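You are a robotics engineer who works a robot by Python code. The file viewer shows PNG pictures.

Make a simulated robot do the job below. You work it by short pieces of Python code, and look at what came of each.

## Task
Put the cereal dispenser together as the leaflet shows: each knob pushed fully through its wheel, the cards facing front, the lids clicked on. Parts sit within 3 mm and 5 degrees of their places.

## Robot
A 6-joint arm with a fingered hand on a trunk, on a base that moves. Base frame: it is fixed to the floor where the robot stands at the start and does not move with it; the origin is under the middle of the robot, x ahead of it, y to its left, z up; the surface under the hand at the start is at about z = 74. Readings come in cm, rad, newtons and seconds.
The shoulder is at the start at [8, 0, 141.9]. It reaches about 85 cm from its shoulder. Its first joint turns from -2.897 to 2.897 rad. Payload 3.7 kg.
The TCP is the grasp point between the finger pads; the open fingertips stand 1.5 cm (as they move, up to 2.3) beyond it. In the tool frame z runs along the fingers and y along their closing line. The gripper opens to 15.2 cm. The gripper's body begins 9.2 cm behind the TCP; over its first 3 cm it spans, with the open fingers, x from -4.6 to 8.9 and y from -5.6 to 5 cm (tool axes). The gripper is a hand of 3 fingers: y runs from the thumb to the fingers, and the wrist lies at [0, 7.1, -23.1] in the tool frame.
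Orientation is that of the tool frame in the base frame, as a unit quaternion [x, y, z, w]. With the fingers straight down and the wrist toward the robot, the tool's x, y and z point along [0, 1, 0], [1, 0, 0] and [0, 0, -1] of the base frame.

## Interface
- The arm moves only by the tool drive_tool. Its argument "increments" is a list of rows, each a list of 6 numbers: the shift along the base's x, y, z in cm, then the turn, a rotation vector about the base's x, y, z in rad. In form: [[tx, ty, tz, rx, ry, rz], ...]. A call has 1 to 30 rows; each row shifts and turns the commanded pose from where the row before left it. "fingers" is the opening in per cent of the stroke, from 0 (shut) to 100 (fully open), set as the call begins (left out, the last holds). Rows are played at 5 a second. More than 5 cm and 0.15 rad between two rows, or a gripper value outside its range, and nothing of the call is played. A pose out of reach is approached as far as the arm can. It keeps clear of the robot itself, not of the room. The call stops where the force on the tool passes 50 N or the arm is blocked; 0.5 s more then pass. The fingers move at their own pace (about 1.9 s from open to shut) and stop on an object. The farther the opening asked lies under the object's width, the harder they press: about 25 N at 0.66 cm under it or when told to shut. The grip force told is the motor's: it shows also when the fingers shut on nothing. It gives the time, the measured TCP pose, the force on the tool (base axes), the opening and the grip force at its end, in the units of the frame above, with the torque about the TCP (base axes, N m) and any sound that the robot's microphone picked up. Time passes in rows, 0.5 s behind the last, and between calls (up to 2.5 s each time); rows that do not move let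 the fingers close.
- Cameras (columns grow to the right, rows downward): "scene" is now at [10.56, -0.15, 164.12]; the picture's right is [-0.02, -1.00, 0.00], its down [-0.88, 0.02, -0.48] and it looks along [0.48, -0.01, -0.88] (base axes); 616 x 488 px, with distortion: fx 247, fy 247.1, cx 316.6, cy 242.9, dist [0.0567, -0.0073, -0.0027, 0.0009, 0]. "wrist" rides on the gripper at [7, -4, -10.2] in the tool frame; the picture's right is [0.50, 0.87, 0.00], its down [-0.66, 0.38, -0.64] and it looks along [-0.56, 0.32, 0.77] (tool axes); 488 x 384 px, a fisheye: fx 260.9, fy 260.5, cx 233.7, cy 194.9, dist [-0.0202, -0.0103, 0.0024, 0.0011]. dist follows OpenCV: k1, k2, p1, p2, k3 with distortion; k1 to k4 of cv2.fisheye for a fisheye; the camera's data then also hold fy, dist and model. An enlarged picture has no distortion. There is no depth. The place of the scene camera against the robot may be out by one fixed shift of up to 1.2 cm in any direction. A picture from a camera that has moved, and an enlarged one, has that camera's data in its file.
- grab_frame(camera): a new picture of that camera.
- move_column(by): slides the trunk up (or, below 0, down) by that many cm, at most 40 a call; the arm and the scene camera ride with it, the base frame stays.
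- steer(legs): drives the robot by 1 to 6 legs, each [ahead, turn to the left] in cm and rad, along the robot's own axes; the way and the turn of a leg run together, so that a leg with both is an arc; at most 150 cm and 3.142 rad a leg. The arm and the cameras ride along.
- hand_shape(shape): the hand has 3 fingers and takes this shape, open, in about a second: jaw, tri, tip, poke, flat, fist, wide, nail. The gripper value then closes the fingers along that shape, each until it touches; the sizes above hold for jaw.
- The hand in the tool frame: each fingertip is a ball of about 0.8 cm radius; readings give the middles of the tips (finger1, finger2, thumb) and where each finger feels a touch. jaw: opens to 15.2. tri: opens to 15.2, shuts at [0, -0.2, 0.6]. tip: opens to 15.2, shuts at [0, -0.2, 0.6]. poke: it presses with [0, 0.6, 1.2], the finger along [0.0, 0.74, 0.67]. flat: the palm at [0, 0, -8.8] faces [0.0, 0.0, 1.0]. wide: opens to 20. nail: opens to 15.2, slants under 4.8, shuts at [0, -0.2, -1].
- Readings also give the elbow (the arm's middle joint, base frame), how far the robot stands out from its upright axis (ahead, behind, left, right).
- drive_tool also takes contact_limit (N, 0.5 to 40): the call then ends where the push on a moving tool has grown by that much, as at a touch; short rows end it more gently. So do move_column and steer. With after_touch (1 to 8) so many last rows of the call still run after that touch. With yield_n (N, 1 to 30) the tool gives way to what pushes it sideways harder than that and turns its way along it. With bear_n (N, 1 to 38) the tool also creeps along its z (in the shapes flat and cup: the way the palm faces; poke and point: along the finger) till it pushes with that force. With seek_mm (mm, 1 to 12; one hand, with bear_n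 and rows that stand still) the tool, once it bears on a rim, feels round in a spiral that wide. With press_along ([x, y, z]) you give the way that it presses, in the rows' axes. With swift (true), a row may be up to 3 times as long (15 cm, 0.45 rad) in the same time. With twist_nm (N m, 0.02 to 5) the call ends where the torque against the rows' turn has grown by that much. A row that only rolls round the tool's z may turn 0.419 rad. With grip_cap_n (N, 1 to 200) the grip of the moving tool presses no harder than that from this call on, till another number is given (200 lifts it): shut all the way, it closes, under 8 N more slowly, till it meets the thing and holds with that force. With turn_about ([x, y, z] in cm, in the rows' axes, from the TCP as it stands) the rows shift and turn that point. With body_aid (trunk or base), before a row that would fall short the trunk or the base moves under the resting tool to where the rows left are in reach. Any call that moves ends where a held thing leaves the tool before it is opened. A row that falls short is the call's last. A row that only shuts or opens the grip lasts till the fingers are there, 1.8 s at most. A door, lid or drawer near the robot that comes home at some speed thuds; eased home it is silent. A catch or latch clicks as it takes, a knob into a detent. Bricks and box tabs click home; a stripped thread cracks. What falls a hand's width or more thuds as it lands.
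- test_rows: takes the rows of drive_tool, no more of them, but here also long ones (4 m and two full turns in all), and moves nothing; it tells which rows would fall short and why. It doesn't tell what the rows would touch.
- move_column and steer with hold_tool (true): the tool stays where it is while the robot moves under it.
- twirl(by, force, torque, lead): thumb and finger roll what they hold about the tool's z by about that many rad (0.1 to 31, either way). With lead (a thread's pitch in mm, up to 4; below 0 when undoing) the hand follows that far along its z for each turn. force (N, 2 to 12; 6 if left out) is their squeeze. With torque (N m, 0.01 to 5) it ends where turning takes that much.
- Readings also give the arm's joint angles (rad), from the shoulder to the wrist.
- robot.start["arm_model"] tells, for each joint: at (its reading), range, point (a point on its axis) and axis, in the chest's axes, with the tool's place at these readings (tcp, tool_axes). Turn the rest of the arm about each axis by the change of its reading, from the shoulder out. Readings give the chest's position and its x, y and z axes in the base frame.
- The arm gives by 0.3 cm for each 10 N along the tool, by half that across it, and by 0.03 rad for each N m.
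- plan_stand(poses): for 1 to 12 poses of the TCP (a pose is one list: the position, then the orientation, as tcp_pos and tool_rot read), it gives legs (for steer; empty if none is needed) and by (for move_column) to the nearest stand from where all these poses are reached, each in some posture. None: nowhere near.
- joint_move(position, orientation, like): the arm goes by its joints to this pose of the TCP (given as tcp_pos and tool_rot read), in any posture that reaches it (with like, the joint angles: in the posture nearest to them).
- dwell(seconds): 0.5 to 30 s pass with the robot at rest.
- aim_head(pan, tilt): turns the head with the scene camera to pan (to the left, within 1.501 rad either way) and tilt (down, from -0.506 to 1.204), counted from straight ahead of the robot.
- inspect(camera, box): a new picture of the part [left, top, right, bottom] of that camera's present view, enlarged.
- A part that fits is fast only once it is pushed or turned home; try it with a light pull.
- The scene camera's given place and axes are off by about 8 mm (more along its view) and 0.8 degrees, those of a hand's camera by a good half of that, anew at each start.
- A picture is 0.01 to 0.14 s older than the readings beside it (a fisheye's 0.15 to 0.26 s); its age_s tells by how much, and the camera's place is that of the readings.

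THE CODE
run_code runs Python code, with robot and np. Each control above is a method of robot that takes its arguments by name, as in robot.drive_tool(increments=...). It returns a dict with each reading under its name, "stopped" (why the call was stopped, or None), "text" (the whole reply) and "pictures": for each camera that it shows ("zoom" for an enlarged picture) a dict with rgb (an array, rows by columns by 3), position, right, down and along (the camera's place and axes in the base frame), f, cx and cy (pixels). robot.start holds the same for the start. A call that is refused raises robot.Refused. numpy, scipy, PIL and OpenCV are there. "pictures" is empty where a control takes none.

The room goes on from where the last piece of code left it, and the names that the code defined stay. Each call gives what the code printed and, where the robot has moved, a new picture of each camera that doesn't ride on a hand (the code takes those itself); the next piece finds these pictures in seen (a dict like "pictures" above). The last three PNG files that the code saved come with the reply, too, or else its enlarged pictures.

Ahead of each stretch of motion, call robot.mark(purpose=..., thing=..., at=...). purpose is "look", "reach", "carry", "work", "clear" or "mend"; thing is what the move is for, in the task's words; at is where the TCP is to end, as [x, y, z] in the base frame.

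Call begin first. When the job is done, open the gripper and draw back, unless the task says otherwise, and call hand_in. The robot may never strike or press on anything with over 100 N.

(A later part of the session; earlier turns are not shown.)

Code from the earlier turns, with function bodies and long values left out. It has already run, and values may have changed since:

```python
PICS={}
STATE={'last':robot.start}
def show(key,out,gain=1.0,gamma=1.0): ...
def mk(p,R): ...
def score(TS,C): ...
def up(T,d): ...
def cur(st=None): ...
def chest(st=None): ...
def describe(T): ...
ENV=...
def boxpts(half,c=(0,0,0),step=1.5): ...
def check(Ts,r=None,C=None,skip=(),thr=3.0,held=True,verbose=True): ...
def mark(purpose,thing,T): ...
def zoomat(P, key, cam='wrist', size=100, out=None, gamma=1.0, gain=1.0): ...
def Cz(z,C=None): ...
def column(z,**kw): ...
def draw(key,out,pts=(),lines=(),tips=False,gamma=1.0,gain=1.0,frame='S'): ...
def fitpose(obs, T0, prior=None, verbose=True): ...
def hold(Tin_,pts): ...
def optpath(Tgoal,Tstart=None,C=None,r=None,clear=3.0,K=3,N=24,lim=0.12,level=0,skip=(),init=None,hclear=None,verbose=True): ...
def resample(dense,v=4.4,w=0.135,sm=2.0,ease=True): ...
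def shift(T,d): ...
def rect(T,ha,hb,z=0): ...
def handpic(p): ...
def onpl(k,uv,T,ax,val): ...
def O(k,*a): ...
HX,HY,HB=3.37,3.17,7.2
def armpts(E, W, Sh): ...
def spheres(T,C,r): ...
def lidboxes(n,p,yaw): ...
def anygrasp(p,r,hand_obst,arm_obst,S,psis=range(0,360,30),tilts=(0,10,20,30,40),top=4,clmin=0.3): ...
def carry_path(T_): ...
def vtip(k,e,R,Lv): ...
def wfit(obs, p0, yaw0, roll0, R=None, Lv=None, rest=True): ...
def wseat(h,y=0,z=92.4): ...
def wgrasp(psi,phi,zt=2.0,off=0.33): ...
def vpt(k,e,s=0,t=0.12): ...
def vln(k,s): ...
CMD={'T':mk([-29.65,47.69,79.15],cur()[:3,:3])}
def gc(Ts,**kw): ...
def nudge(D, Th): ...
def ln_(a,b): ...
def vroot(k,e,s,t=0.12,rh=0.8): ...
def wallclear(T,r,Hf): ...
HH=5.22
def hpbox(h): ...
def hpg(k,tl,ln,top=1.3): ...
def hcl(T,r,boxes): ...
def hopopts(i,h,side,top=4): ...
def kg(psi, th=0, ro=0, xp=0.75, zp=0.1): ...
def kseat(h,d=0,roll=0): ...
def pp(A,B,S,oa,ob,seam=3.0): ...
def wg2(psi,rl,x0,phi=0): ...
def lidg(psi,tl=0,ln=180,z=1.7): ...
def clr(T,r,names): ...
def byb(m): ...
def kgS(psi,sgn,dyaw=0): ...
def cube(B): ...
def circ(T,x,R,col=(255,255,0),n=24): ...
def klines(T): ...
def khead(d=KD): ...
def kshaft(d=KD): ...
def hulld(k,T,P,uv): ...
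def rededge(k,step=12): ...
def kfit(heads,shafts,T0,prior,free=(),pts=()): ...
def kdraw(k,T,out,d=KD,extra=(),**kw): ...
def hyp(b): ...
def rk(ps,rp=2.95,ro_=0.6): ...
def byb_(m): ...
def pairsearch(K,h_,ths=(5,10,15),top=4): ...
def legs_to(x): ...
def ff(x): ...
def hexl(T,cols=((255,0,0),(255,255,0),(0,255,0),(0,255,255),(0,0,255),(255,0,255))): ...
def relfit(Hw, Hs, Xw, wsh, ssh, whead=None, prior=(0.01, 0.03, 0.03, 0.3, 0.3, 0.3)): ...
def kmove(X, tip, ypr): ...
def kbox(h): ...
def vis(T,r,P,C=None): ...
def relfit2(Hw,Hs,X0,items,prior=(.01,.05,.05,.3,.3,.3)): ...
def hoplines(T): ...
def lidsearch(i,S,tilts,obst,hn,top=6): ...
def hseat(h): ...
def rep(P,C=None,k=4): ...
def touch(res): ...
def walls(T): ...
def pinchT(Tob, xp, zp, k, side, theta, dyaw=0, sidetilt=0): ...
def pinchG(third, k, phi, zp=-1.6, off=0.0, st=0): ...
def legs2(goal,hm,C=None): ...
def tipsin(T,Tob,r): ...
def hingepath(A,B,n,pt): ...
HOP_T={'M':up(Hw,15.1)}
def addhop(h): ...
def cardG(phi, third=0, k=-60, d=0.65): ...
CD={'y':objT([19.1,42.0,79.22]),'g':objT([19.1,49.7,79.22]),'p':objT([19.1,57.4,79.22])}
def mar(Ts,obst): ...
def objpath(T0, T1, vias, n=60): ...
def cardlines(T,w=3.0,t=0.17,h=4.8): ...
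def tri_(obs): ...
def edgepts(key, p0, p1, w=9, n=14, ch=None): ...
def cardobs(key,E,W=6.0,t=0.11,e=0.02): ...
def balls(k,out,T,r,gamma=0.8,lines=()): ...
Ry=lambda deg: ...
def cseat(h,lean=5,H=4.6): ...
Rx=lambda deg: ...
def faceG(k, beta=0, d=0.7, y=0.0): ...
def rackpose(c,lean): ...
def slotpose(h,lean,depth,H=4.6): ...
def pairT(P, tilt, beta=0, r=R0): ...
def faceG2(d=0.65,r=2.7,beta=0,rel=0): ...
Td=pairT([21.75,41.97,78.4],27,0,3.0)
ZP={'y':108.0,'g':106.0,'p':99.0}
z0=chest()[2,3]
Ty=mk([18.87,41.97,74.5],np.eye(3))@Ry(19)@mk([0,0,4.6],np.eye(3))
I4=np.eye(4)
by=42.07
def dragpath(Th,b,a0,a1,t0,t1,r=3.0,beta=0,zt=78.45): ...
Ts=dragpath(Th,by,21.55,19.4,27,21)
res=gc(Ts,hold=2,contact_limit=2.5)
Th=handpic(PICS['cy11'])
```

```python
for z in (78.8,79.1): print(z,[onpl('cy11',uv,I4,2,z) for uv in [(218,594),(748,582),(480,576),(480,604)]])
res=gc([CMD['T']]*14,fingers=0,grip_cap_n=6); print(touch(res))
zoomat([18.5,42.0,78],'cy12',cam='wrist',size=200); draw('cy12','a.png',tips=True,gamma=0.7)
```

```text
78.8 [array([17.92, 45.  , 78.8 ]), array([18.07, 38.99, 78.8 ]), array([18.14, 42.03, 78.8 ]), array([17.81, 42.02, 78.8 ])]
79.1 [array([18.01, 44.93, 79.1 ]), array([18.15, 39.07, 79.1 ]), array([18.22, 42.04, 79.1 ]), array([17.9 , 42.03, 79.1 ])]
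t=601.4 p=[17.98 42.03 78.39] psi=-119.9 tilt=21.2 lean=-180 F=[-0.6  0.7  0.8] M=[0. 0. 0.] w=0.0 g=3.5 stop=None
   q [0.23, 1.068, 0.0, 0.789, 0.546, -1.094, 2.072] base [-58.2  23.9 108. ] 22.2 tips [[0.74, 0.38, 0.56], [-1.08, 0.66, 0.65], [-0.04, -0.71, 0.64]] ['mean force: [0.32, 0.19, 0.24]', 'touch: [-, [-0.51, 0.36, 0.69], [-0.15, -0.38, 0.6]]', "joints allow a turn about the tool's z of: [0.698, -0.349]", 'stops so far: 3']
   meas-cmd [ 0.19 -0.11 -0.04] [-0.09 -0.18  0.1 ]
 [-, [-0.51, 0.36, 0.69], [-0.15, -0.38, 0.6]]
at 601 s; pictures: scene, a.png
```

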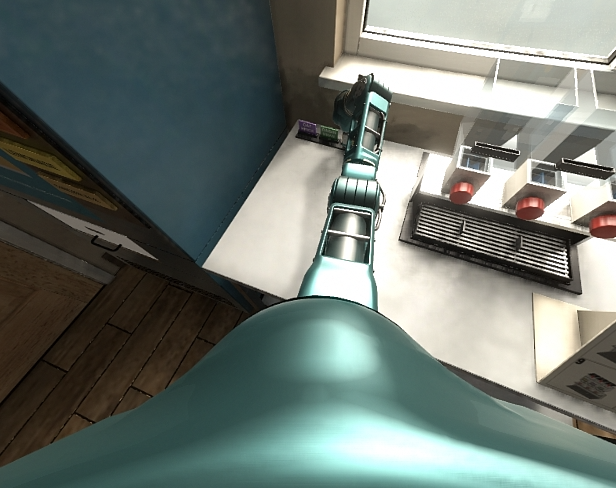

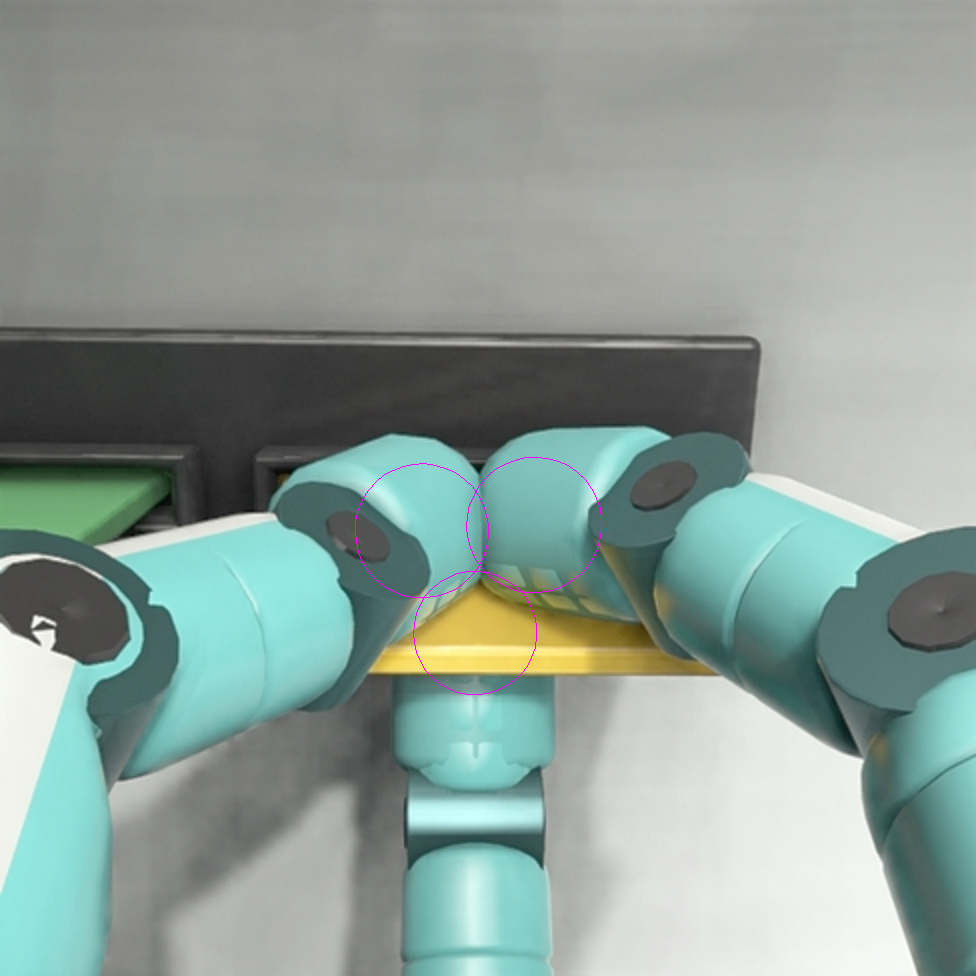

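```python
T0=CMD['T'].copy()
Ts=[shift(T0,[0.25,0,0.1]),shift(T0,[0.2,0,0.5]),shift(T0,[0.05,0,1.1]),shift(T0,[-0.2,0,1.9]),shift(T0,[-0.6,0,2.9]),shift(T0,[-0.9,0,3.6])]
print([round(score(t,chest())[0],2) for t in Ts])
mark('carry','yellow card (CORN FLAKES)',slotpose('L',25,0.8)[:3,3])
res=gc(Ts,hold=2); print(touch(res))
Th=cur()
zoomat((Th@[0,0,2,1])[:3],'cy13',cam='wrist',size=200); draw('cy13','a.png',tips=True,gamma=0.7)
zoomat([18,48,79],'cds8',cam='scene',size=90); show('cds8','b.png',gamma=0.7)
```

```text
[np.float64(0.2), np.float64(0.21), np.float64(0.24), np.float64(0.27), np.float64(0.32), np.float64(0.36)]
t=603.0 p=[16.75 42.08 81.86] psi=-119.9 tilt=21.1 lean=-180 F=[ 0.4 -0.8 -0.2] M=[ 0.   -0.01  0.  ] w=0.0 g=4.5 stop=None
   q [0.23, 1.059, 0.0, 0.946, 0.513, -1.222, 2.154] base [-58.2  23.9 108. ] 22.2 tips [[0.74, 0.38, 0.56], [-1.08, 0.66, 0.65], [-0.04, -0.71, 0.64]] ['mean force: [0.0, -0.68, 0.1]', 'touch: [-, [-0.59, 0.31, 0.71], [-0.14, -0.34, 0.56]]', "joints allow a turn about the tool's z of: [0.698, -0.524]", 'stops so far: 3']
   meas-cmd [-0.14 -0.06 -0.17] [-0.19 -0.05  0.08]
 [-, [-0.59, 0.31, 0.71], [-0.14, -0.34, 0.56]]
at 603 s; pictures: scene, a.png, b.png
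```

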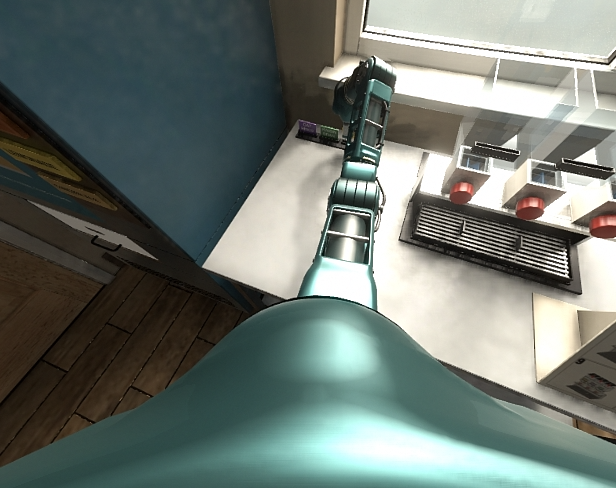

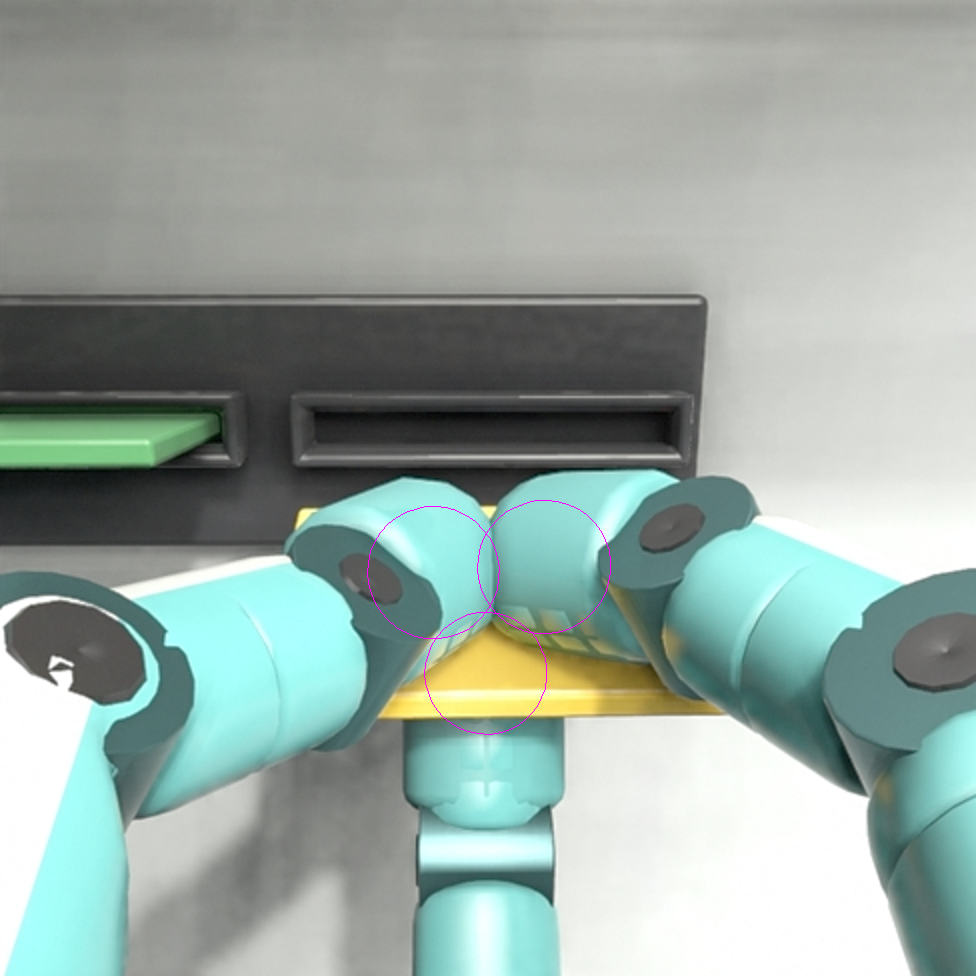

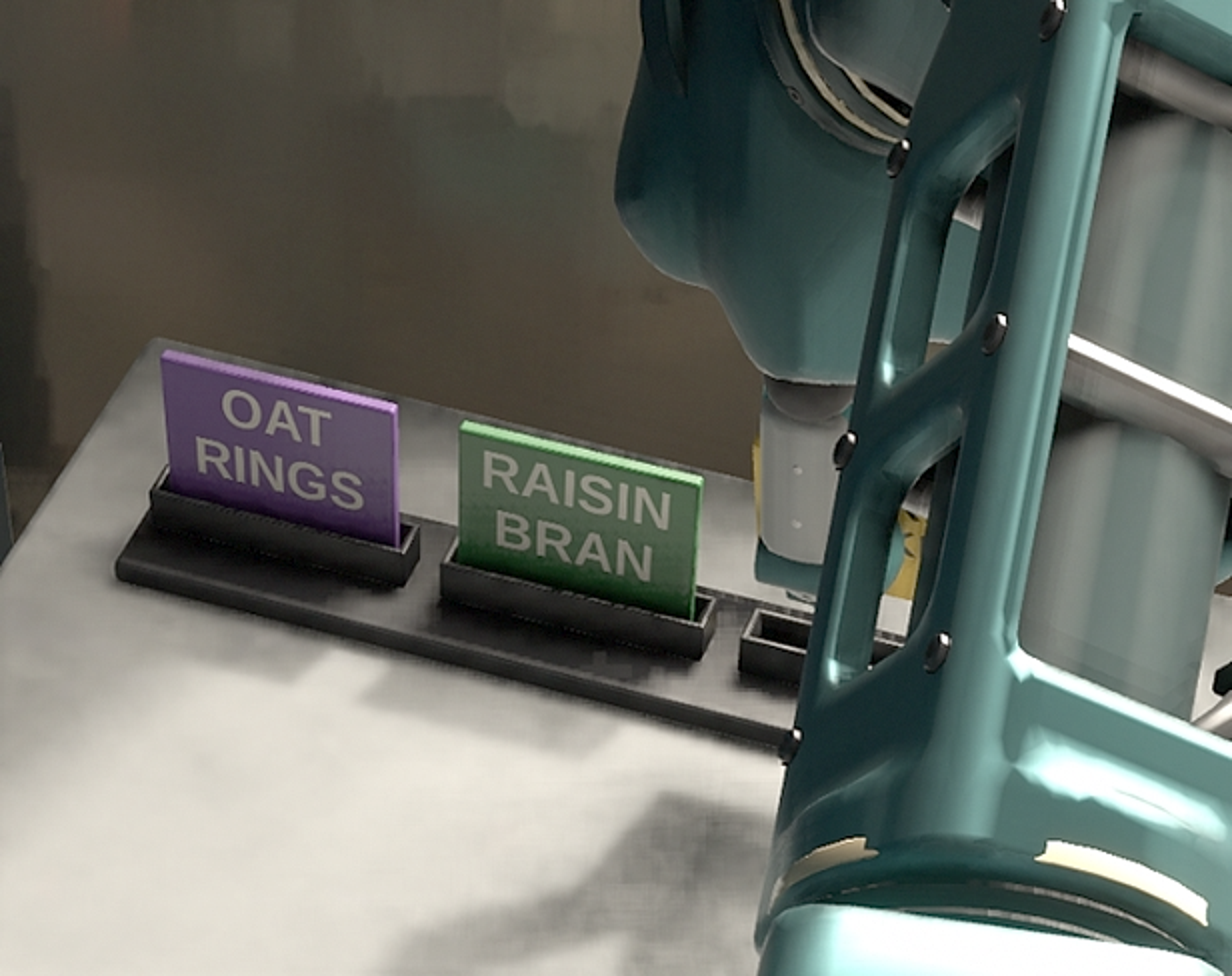

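```python
Th=handpic(PICS['cy13'])
zoomat((Th@[*(np.array([-0.866,0.5,0])*0.44+np.array([-0.5,-0.866,0])*2.6+[0,0,4.5]),1])[:3],'cy14',cam='wrist',size=70); show('cy14','a.png',gamma=0.5,gain=1.1)
# hand-fixed frame: x toward the pair (away from the robot), z toward the palm, origin at tip level on the axis
HF=np.linalg.inv(pairT([0,0,0],0,0,0.0))
def inHF(k,uv,ax,val): return onpl(k,uv,handpic(PICS[k])@HF,ax,val)
print([ (np.linalg.inv(HF)@[*t,1])[:3].round(2) for t in STATE['last']['fingertips']])
for k,uvs in (('cy12',[(480,645),(480,674)]),('cy13',[(480,689),(480,716),(487,507),(300,510)])):
    for uv in uvs: print(k,uv,[inHF(k,uv,0,x) for x in (-0.64,-0.24,0.2)])
print('pocket',[onpl('cy13',uv,I4,2,75.8) for uv in [(500,393),(500,400),(500,460),(500,467),(292,430),(694,430),(300,430),(686,430)]])
print('inner',[onpl('cy13',uv,I4,2,75.3) for uv in [(500,411),(500,445),(314,430),(672,430)]])
```

```text
[array([ 0.45, -0.7 ,  0.04]), array([-1.27, -0.03, -0.05]), array([ 0.32,  0.63, -0.04])]
cy12 (480, 645) [array([-0.64, -0.05,  0.95]), array([-0.24, -0.03,  1.43]), array([ 0.2 , -0.  ,  1.96])]
cy12 (480, 674) [array([-0.64, -0.04,  1.47]), array([-0.24, -0.02,  1.92]), array([0.2 , 0.01, 2.43])]
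cy13 (480, 689) [array([-0.64,  0.08,  1.01]), array([-0.24,  0.09,  1.49]), array([0.2 , 0.11, 2.02])]
cy13 (480, 716) [array([-0.64,  0.09,  1.5 ]), array([-0.24,  0.11,  1.96]), array([0.2 , 0.12, 2.46])]
cy13 (487, 507) [array([-0.64, -0.12, -3.26]), array([-0.24, -0.1 , -2.57]), array([ 0.2 , -0.07, -1.82])]
cy13 (300, 510) [array([-0.64,  2.68, -3.18]), array([-0.24,  2.57, -2.5 ]), array([ 0.2 ,  2.45, -1.75])]
pocket [array([19.04, 41.7 , 75.8 ]), array([18.93, 41.7 , 75.8 ]), array([17.94, 41.69, 75.8 ]), array([17.83, 41.69, 75.8 ]), array([18.44, 45.2 , 75.8 ]), array([18.44, 38.42, 75.8 ]), array([18.44, 45.07, 75.8 ]), array([18.44, 38.55, 75.8 ])]
inner [array([18.71, 41.68, 75.3 ]), array([18.14, 41.67, 75.3 ]), array([18.4, 44.9, 75.3]), array([18.39, 38.69, 75.3 ])]
at 603 s; pictures: a.png
```

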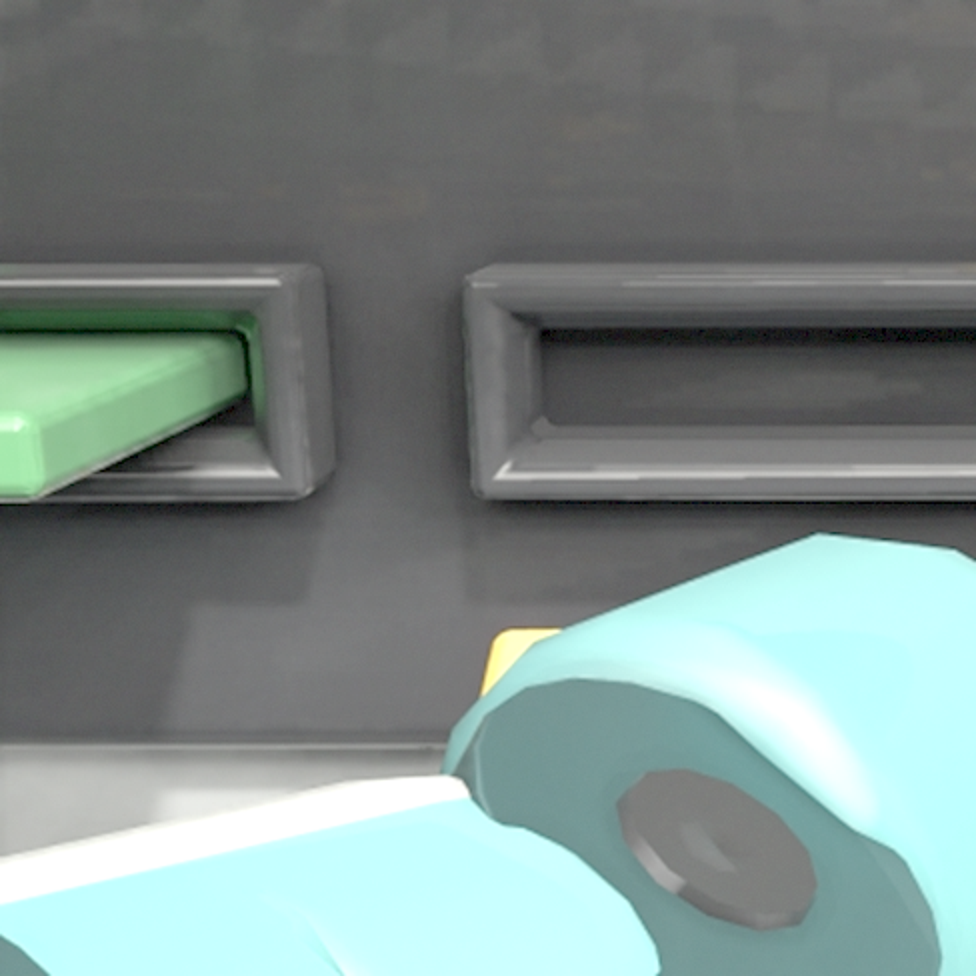

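```python
for uv in [(400,690),(660,687),(390,718),(715,714)]: print(uv,inHF('cy13',uv,0,-0.1 if uv[1]<700 else -0.5))
for uv in [(510,629),(555,629),(485,680)]: print(uv,inHF('cy14',uv,0,-0.47))
print(inHF('cy13',(487,506),0,-0.47))
CARDP=boxpts([0,0,-2.3],[0.2,3.0,2.3]) if False else np.array([[x,y,z] for x in (-.2,.2) for y in (-3,-1.5,0,1.5,3) for z in (0,-2.3,-4.6)])
Cin=HF@mk([-0.31,-0.33,1.62],np.eye(3))@Ry(4.5)
hold(Cin,CARDP)
draw('cy13','a.png',lines=cardlines(handpic(PICS['cy13'])@Cin,t=0.2,h=4.6),gamma=0.7)
ENV.pop('cy',None)
def cardat(h,x,z,lean,y=0.0): # bottom middle of the card at hopper-frame (x,y,z)
    return HOP_T[h]@mk([x,y,z],np.eye(3))@Ry(-lean)@mk([0,0,4.6],np.eye(3))
Tgoal=cardat('L',-6.3,-6.4,31)@np.linalg.inv(Cin)
print(describe(Tgoal),score(Tgoal,Cz(147.6)),clr(Tgoal,0.8,list(ENV)))
dz=147.6-chest()[2,3]
check([up(cur(),d) for d in np.linspace(0,dz,8)],r=0.8,C=[Cz(chest()[2,3]+d) for d in np.linspace(0,dz,8)])
P=optpath(Tgoal,Tstart=up(CMD['T'],dz),C=Cz(147.6),r=0.8,clear=1.5,K=3)
Ts=resample(P,v=4.0,w=0.12,sm=1.5); check(Ts,r=0.8,C=Cz(147.6))
for T in Ts: print(describe(T),round(score(T,Cz(147.6))[0],2))
```

```text
(400, 690) [-0.1   1.    1.67]
(660, 687) [-0.1  -1.93  1.63]
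(390, 718) [-0.5   1.12  1.69]
(715, 714) [-0.5  -2.61  1.64]
(510, 629) [-0.47  2.57 -2.93]
(555, 629) [-0.47  2.36 -2.93]
(485, 680) [-0.47  2.64 -2.47]
[-0.47 -0.11 -2.99]
p=[ -8.16  12.38 106.3 ] psi=-120.6 tilt=35.5 lean=179 (np.float64(0.4402836109162087), array([ 1.048,  0.144,  0.   ,  1.895,  1.057, -1.567,  1.505])) {'TL': (1.04, 'fing2', 2)}
n=8 min margin 0.37 at 5 q=[ 0.226  1.058  0.     0.947  0.51  -1.22   2.156] maxjump 0.00 end q=[ 0.226  1.058  0.     0.947  0.51  -1.22   2.156] clear: {'ky*': (2.66, 'held', 0), 'cg*': (2.32, 'held', 0)}
n=13 min margin 0.32 at 8 q=[ 0.828  0.259  0.     2.148  0.919 -1.684  1.944] maxjump 0.21 end q=[ 1.048  0.144  0.     1.895  1.057 -1.567  1.505] clear: {'TL*': (0.88, 'held', 12), 'TL': (1.04, 'fing2', 12), 'CL*': (0.77, 'held', 12), 'CL': (2.88, 'fing1', 12)}
p=[ 15.55  40.31 121.06] psi=-119.8 tilt=21.5 lean=-179 0.52
p=[ 13.09  37.41 120.12] psi=-119.4 tilt=22.5 lean=-178 0.63
p=[ 10.46  34.64 119.27] psi=-119.0 tilt=23.7 lean=-177 0.56
p=[  7.74  31.93 118.5 ] psi=-118.8 tilt=25.1 lean=-176 0.5
p=[  4.95  29.26 117.8 ] psi=-118.6 tilt=26.5 lean=-176 0.46
p=[  2.11  26.64 117.16] psi=-118.8 tilt=27.8 lean=-177 0.41
p=[ -0.81  24.11 116.54] psi=-119.2 tilt=29.0 lean=-178 0.38
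p=[ -3.78  21.65 115.82] psi=-119.7 tilt=30.1 lean=-179 0.34
p=[ -6.61  19.19 114.73] psi=-120.1 tilt=31.3 lean=180 0.32
p=[ -8.6   16.58 112.72] psi=-120.3 tilt=32.8 lean=179 0.33
p=[ -8.85  14.2  109.69] psi=-120.4 tilt=34.3 lean=179 0.38
p=[ -8.4   12.88 107.34] psi=-120.5 tilt=35.2 lean=179 0.42
p=[ -8.16  12.38 106.3 ] psi=-120.6 tilt=35.5 lean=179 0.44
at 603 s; pictures: a.png
```

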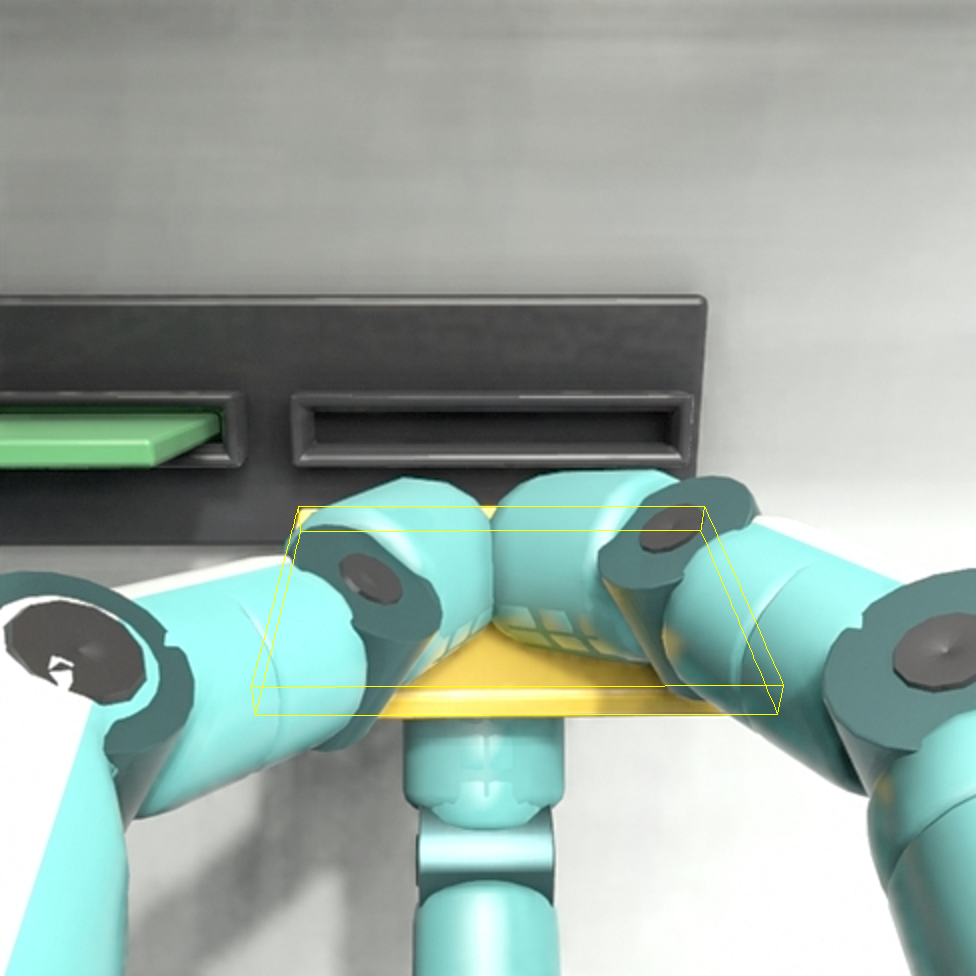

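```python
for h in 'LMR':
    for ht in (36,42,60,80):
        T=pairT((HOP_T[h]@[-6.6,0,-5.3,1])[:3],ht,0,0.8)
        print(h,ht,[(z,round(float(min(score(t,Cz(z))[0] for t in (T,up(T,2.5),shift(T,[-3,0,0])))),2)) for z in range(122,148,5)],clr(T,1.5,['leaflet']))
```

```text
L 36 [(122, 0.04), (127, 0.09), (132, 0.16), (137, 0.24), (142, 0.32), (147, 0.41)] {}
L 42 [(122, 0.13), (127, 0.18), (132, 0.24), (137, 0.31), (142, 0.39), (147, 0.46)] {}
L 60 [(122, 0.17), (127, 0.25), (132, 0.35), (137, 0.48), (142, 0.48), (147, 0.47)] {}
L 80 [(122, 0.28), (127, 0.4), (132, 0.47), (137, 0.46), (142, 0.46), (147, 0.47)] {}
M 36 [(122, 0.02), (127, 0.05), (132, 0.09), (137, 0.14), (142, 0.2), (147, 0.26)] {}
M 42 [(122, 0.1), (127, 0.12), (132, 0.15), (137, 0.19), (142, 0.24), (147, 0.3)] {}
M 60 [(122, 0.3), (127, 0.3), (132, 0.3), (137, 0.31), (142, 0.33), (147, 0.34)] {}
M 80 [(122, 0.45), (127, 0.41), (132, 0.37), (137, 0.33), (142, 0.29), (147, 0.26)] {}
R 36 [(122, 0.01), (127, 0.03), (132, 0.07), (137, 0.12), (142, 0.18), (147, 0.16)] {}
R 42 [(122, 0.06), (127, 0.08), (132, 0.11), (137, 0.15), (142, 0.2), (147, 0.15)] {}
R 60 [(122, 0.2), (127, 0.2), (132, 0.2), (137, 0.21), (142, 0.22), (147, -0.12)] {}
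R 80 [(122, 0.29), (127, 0.25), (132, 0.21), (137, 0.11), (142, -0.25), (147, -0.57)] {'leaflet': (0.15, 'body', 0)}
at 603 s; pictures: none, as the robot has not moved
```

```python
ZL=139.0; dz=ZL-chest()[2,3]
Tgoal=cardat('L',-6.3,-6.4,33)@np.linalg.inv(Cin)
Tv=shift(Tgoal,[-1.3,6.0,2.2])
P=optpath(Tgoal,Tstart=up(CMD['T'],dz),C=Cz(ZL),r=0.8,clear=1.6,K=3)
Ts=resample(P,v=4.0,w=0.12,sm=1.5); m,j,o=check(Ts,r=0.8,C=Cz(ZL))
for T in Ts: print(describe(T),round(score(T,Cz(ZL))[0],2))
ok=m>0.12 and j<0.4 and min(v[0] for v in o.values())>0.7
print(ok)
if ok:
    z0=chest()[2,3]; res=column(ZL); CMD['T']=up(CMD['T'],chest()[2,3]-z0); print(touch(res))
    res=gc(Ts,hold=2,contact_limit=None) if False else gc(Ts,hold=2)
    print(touch(res))
    def holdlines(T,z=-7.7,x0=-5.22): return [(a,b,(255,0,0)) for a,b in [l[:2] for l in rect(T@mk([x0-0.5,0,0],np.eye(3)),0.5,3.33,z)]]
    zoomat((HOP_T['L']@[-5.8,0,-7,1])[:3],'py1',cam='wrist',size=170); Th=handpic(PICS['py1'])
    draw('py1','a.png',lines=cardlines(Th@Cin,t=0.2,h=4.6)+holdlines(HOP_T['L'])+rect(HOP_T['L'],HH,HH),gamma=0.8); show('py1','b.png',gamma=0.8)
    zoomat((HOP_T['L']@[-5.8,0,-7,1])[:3],'py1s',cam='scene',size=70); draw('py1s','c.png',lines=cardlines(Th@Cin,t=0.2,h=4.6)+holdlines(HOP_T['L']),gamma=0.8)
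```

```text
n=15 min margin 0.13 at 11 q=[ 1.145  0.443  0.     2.07   1.36  -1.879  1.964] maxjump 0.16 end q=[ 1.06   0.24   0.     2.1    1.097 -1.695  1.748] clear: {'TL': (1.18, 'fing0', 14), 'TL*': (0.88, 'held', 14), 'CL*': (0.76, 'held', 14), 'CL': (2.86, 'fing1', 14)}
p=[ 16.25  40.16 113.81] psi=-118.7 tilt=19.9 lean=-174 0.41
p=[ 15.29  36.62 114.  ] psi=-115.5 tilt=21.5 lean=-169 0.54
p=[ 14.16  33.15 113.43] psi=-111.9 tilt=25.9 lean=-168 0.56
p=[ 12.58  29.99 112.83] psi=-108.7 tilt=31.4 lean=-169 0.52
p=[ 10.38  27.1  112.54] psi=-106.2 tilt=37.0 lean=-170 0.49
p=[  7.71  24.55 112.68] psi=-104.5 tilt=41.8 lean=-170 0.46
p=[  4.79  22.33 113.19] psi=-103.7 tilt=45.2 lean=-170 0.42
p=[  1.81  20.25 113.9 ] psi=-103.9 tilt=46.5 lean=-169 0.36
p=[ -1.18  18.18 114.56] psi=-104.8 tilt=45.9 lean=-167 0.29
p=[ -4.19  16.06 114.94] psi=-106.5 tilt=43.7 lean=-165 0.22
p=[ -7.16  13.88 114.77] psi=-109.4 tilt=40.3 lean=-164 0.15
p=[ -9.26  12.1  113.11] psi=-114.4 tilt=36.9 lean=-164 0.13
p=[ -8.99  11.91 109.64] psi=-119.0 tilt=36.3 lean=-171 0.2
p=[ -8.44  12.24 107.2 ] psi=-120.4 tilt=37.0 lean=-178 0.28
p=[ -8.27  12.38 106.25] psi=-120.6 tilt=37.5 lean=179 0.31
True
t=607.3 p=[ 16.97  42.15 112.92] psi=-119.9 tilt=21.2 lean=-180 F=[-0.4  0.4  0. ] M=[-0.01 -0.01  0.  ] w=0.0 g=4.0 stop=None
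   q [0.23, 1.063, 0.0, 0.941, 0.513, -1.22, 2.154] base [-58.1  24.1 138.9] 22.2 tips [[0.74, 0.38, 0.56], [-1.08, 0.66, 0.65], [-0.04, -0.71, 0.64]] ['touch: [-, [-0.64, 0.29, 0.71], [-0.11, -0.33, 0.53]]', 'stops so far: 3']
 [-, [-0.64, 0.29, 0.71], [-0.11, -0.33, 0.53]]
t=610.8 p=[ -8.27  12.39 106.25] psi=-120.4 tilt=37.6 lean=179 F=[-0.3 -0.1  0.1] M=[ 0.02  0.01 -0.03] w=0.01 g=3.8 stop=None
   q [1.065, 0.244, 0.0, 2.101, 1.1, -1.703, 1.747] base [-58.1  24.  138.9] 22.2 tips [[0.74, 0.38, 0.56], [-1.08, 0.66, 0.65], [-0.04, -0.71, 0.64]] ['mean force: [0.27, 0.38, -0.59]', 'touch: [-, [-0.61, 0.34, 0.76], -]', "joints allow a turn about the tool's z of: [1.222, -0.349]", 'stops so far: 3']
   meas-cmd [0. 0. 0.] [-0.16 -0.05  0.16]
 [-, [-0.61, 0.34, 0.76], -]
at 611 s; pictures: scene, a.png, b.png, c.png
```

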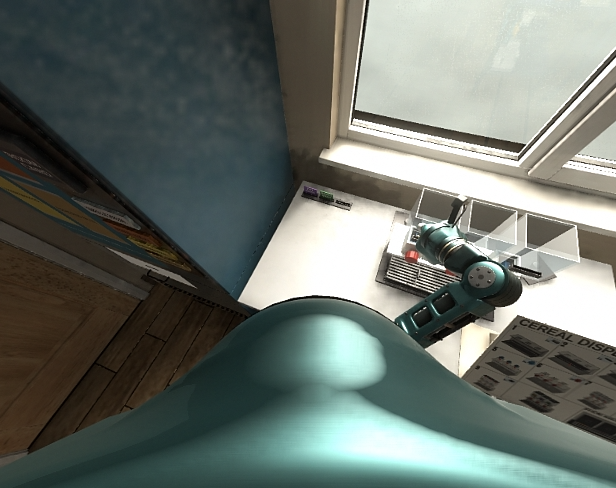

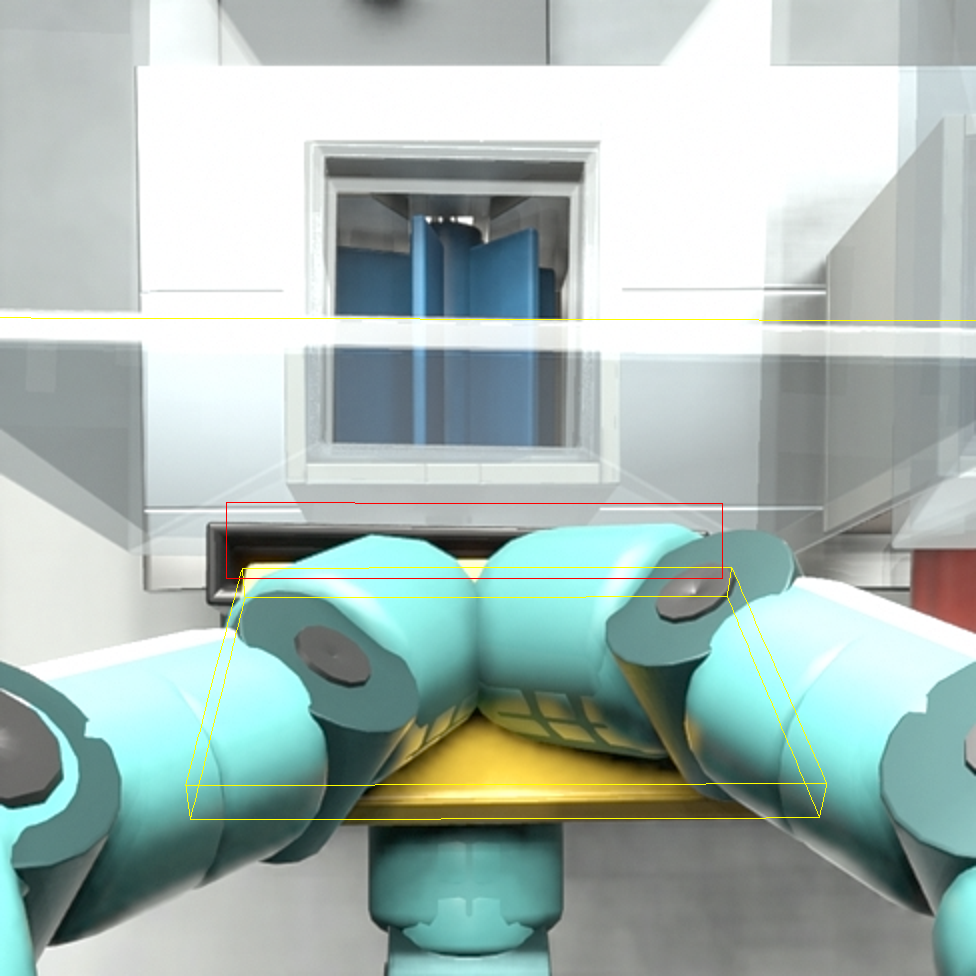

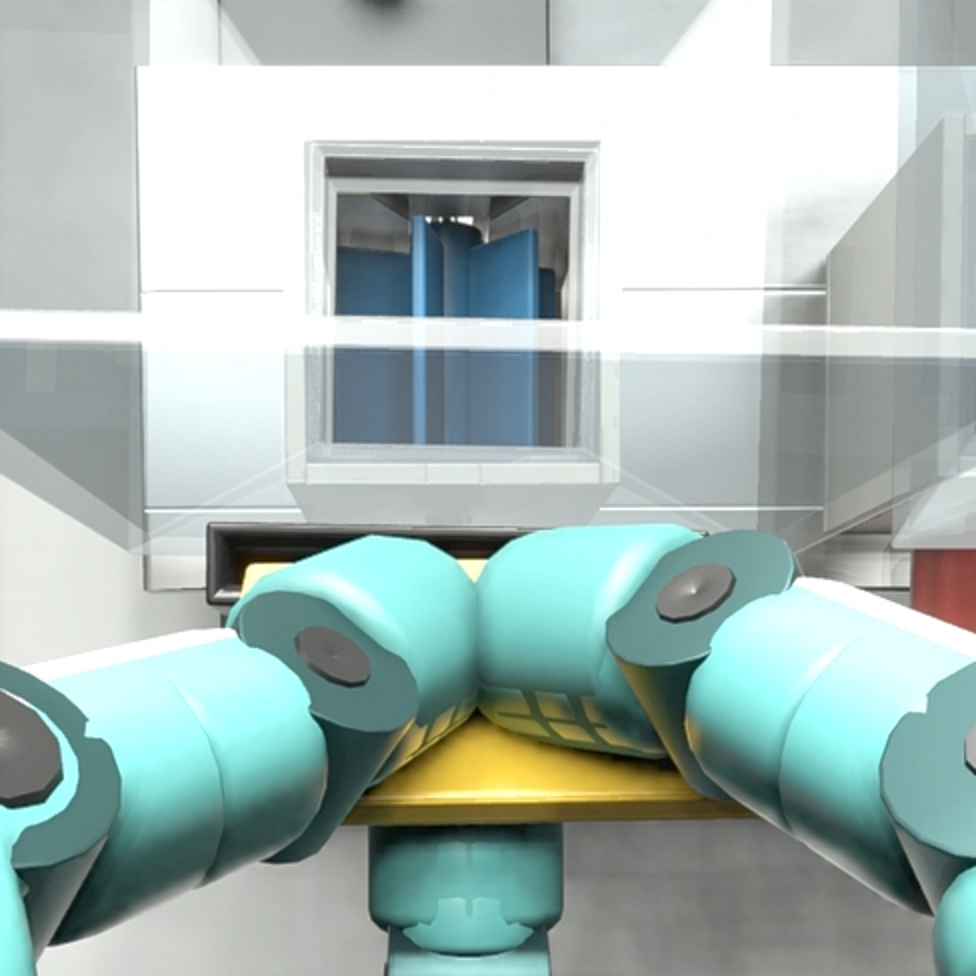

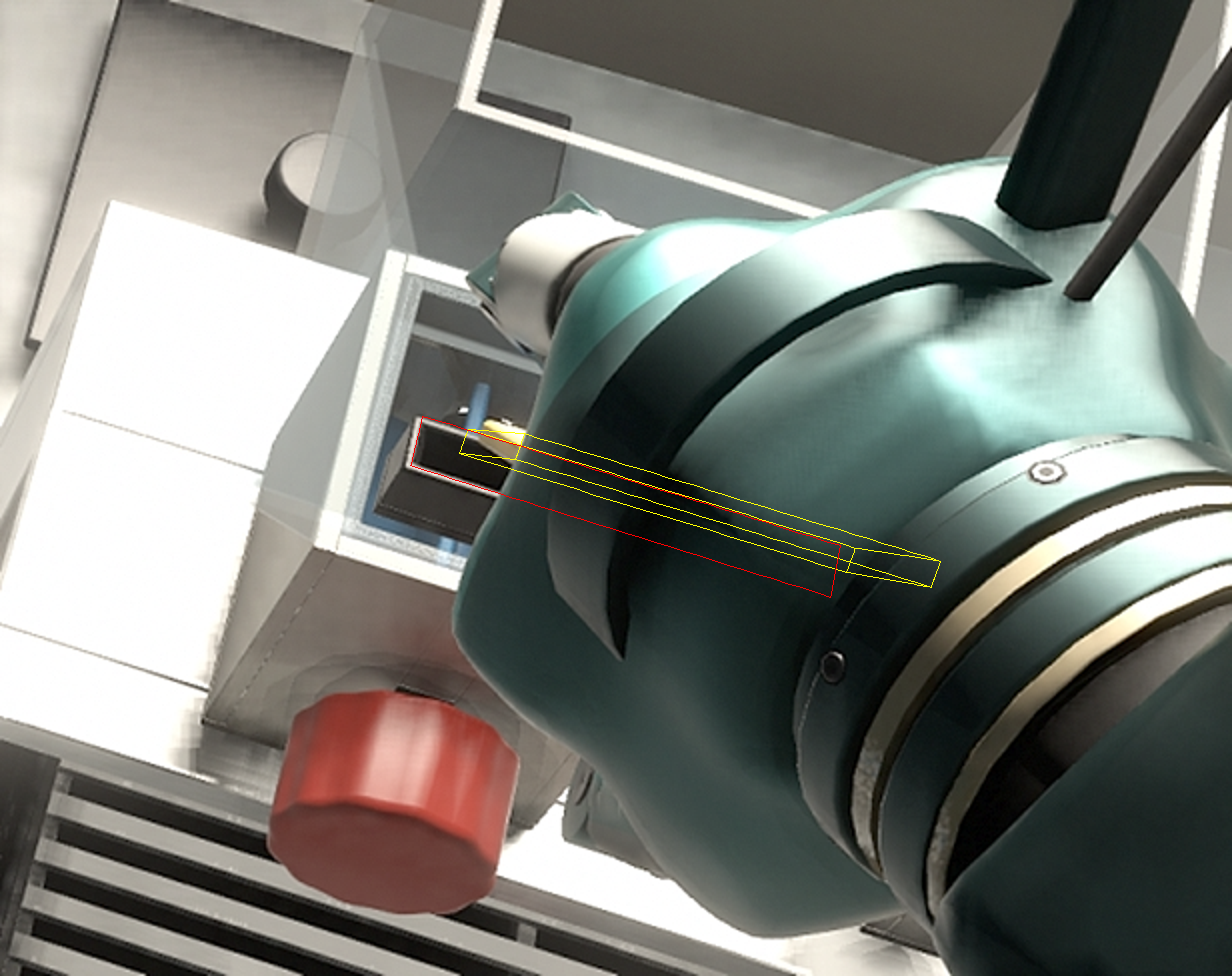

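```python
zoomat((HOP_T['L']@[-5.9,2.9,-7.5,1])[:3],'py2',cam='wrist',size=50); show('py2','a.png',gamma=0.5,gain=1.0)
zoomat((HOP_T['L']@[-5.9,2.6,-7.5,1])[:3],'py2s',cam='scene',size=24); show('py2s','b.png',gamma=0.6)
obs=O('py1',((60,336),ln_([-HH,5,0],[-HH,-5,0])),((500,348),ln_([-HH,5,0],[-HH,-5,0])),((940,359),ln_([-HH,5,0],[-HH,-5,0])),
   ((305,141),[HX,HY,-15.04]),((600,141),[HX,-HY,-15.04]),((287,483),[-HX,HY,-15.04]),((620,483),[-HX,-HY,-15.04]),((130,552),[-HH,HH,-11.5]))
Tw=fitpose(obs,HOP_T['L'],[.005,.005,.05,2,2,.1])
draw('py1','c.png',lines=hoplines(Tw),gamma=0.8)
for z in (-7.3,-7.7): print(z,[onpl('py1',uv,Tw,2,z) for uv in [(207,522),(207,604),(500,525)]])
for uv in [(248,561),(470,560),(400,824),(680,821),(400,800)]: print(uv,[inHF('py1',uv,0,x) for x in (-0.64,-0.44,-0.24)])
```

```text
fit p=[ -0.39  12.21 108.83] yaw=-1.69 pitch=0.53 roll=-0.36 res [2.7, 0.5, 2.8, 17.4, 18.9, 3.4, 13.0, 6.9] sd deg [0.25 0.07 0.13] cm [0.02 0.07 0.06]
-7.3 [array([-5.4 ,  3.32, -7.3 ]), array([-6.5,  3.3, -7.3]), array([-5.36, -0.64, -7.3 ])]
-7.7 [array([-5.33,  3.39, -7.7 ]), array([-6.46,  3.37, -7.7 ]), array([-5.3 , -0.66, -7.7 ])]
(248, 561) [array([-0.64,  2.66, -3.45]), array([-0.44,  2.61, -3.1 ]), array([-0.24,  2.56, -2.75])]
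(470, 560) [array([-0.64, -0.13, -3.46]), array([-0.44, -0.12, -3.12]), array([-0.24, -0.11, -2.77])]
(400, 824) [array([-0.64,  0.68,  1.56]), array([-0.44,  0.67,  1.78]), array([-0.24,  0.67,  2.01])]
(680, 821) [array([-0.64, -2.03,  1.53]), array([-0.44, -1.97,  1.75]), array([-0.24, -1.91,  1.98])]
(400, 800) [array([-0.64,  0.68,  1.2 ]), array([-0.44,  0.68,  1.44]), array([-0.24,  0.67,  1.67])]
at 611 s; pictures: a.png, b.png, c.png
```

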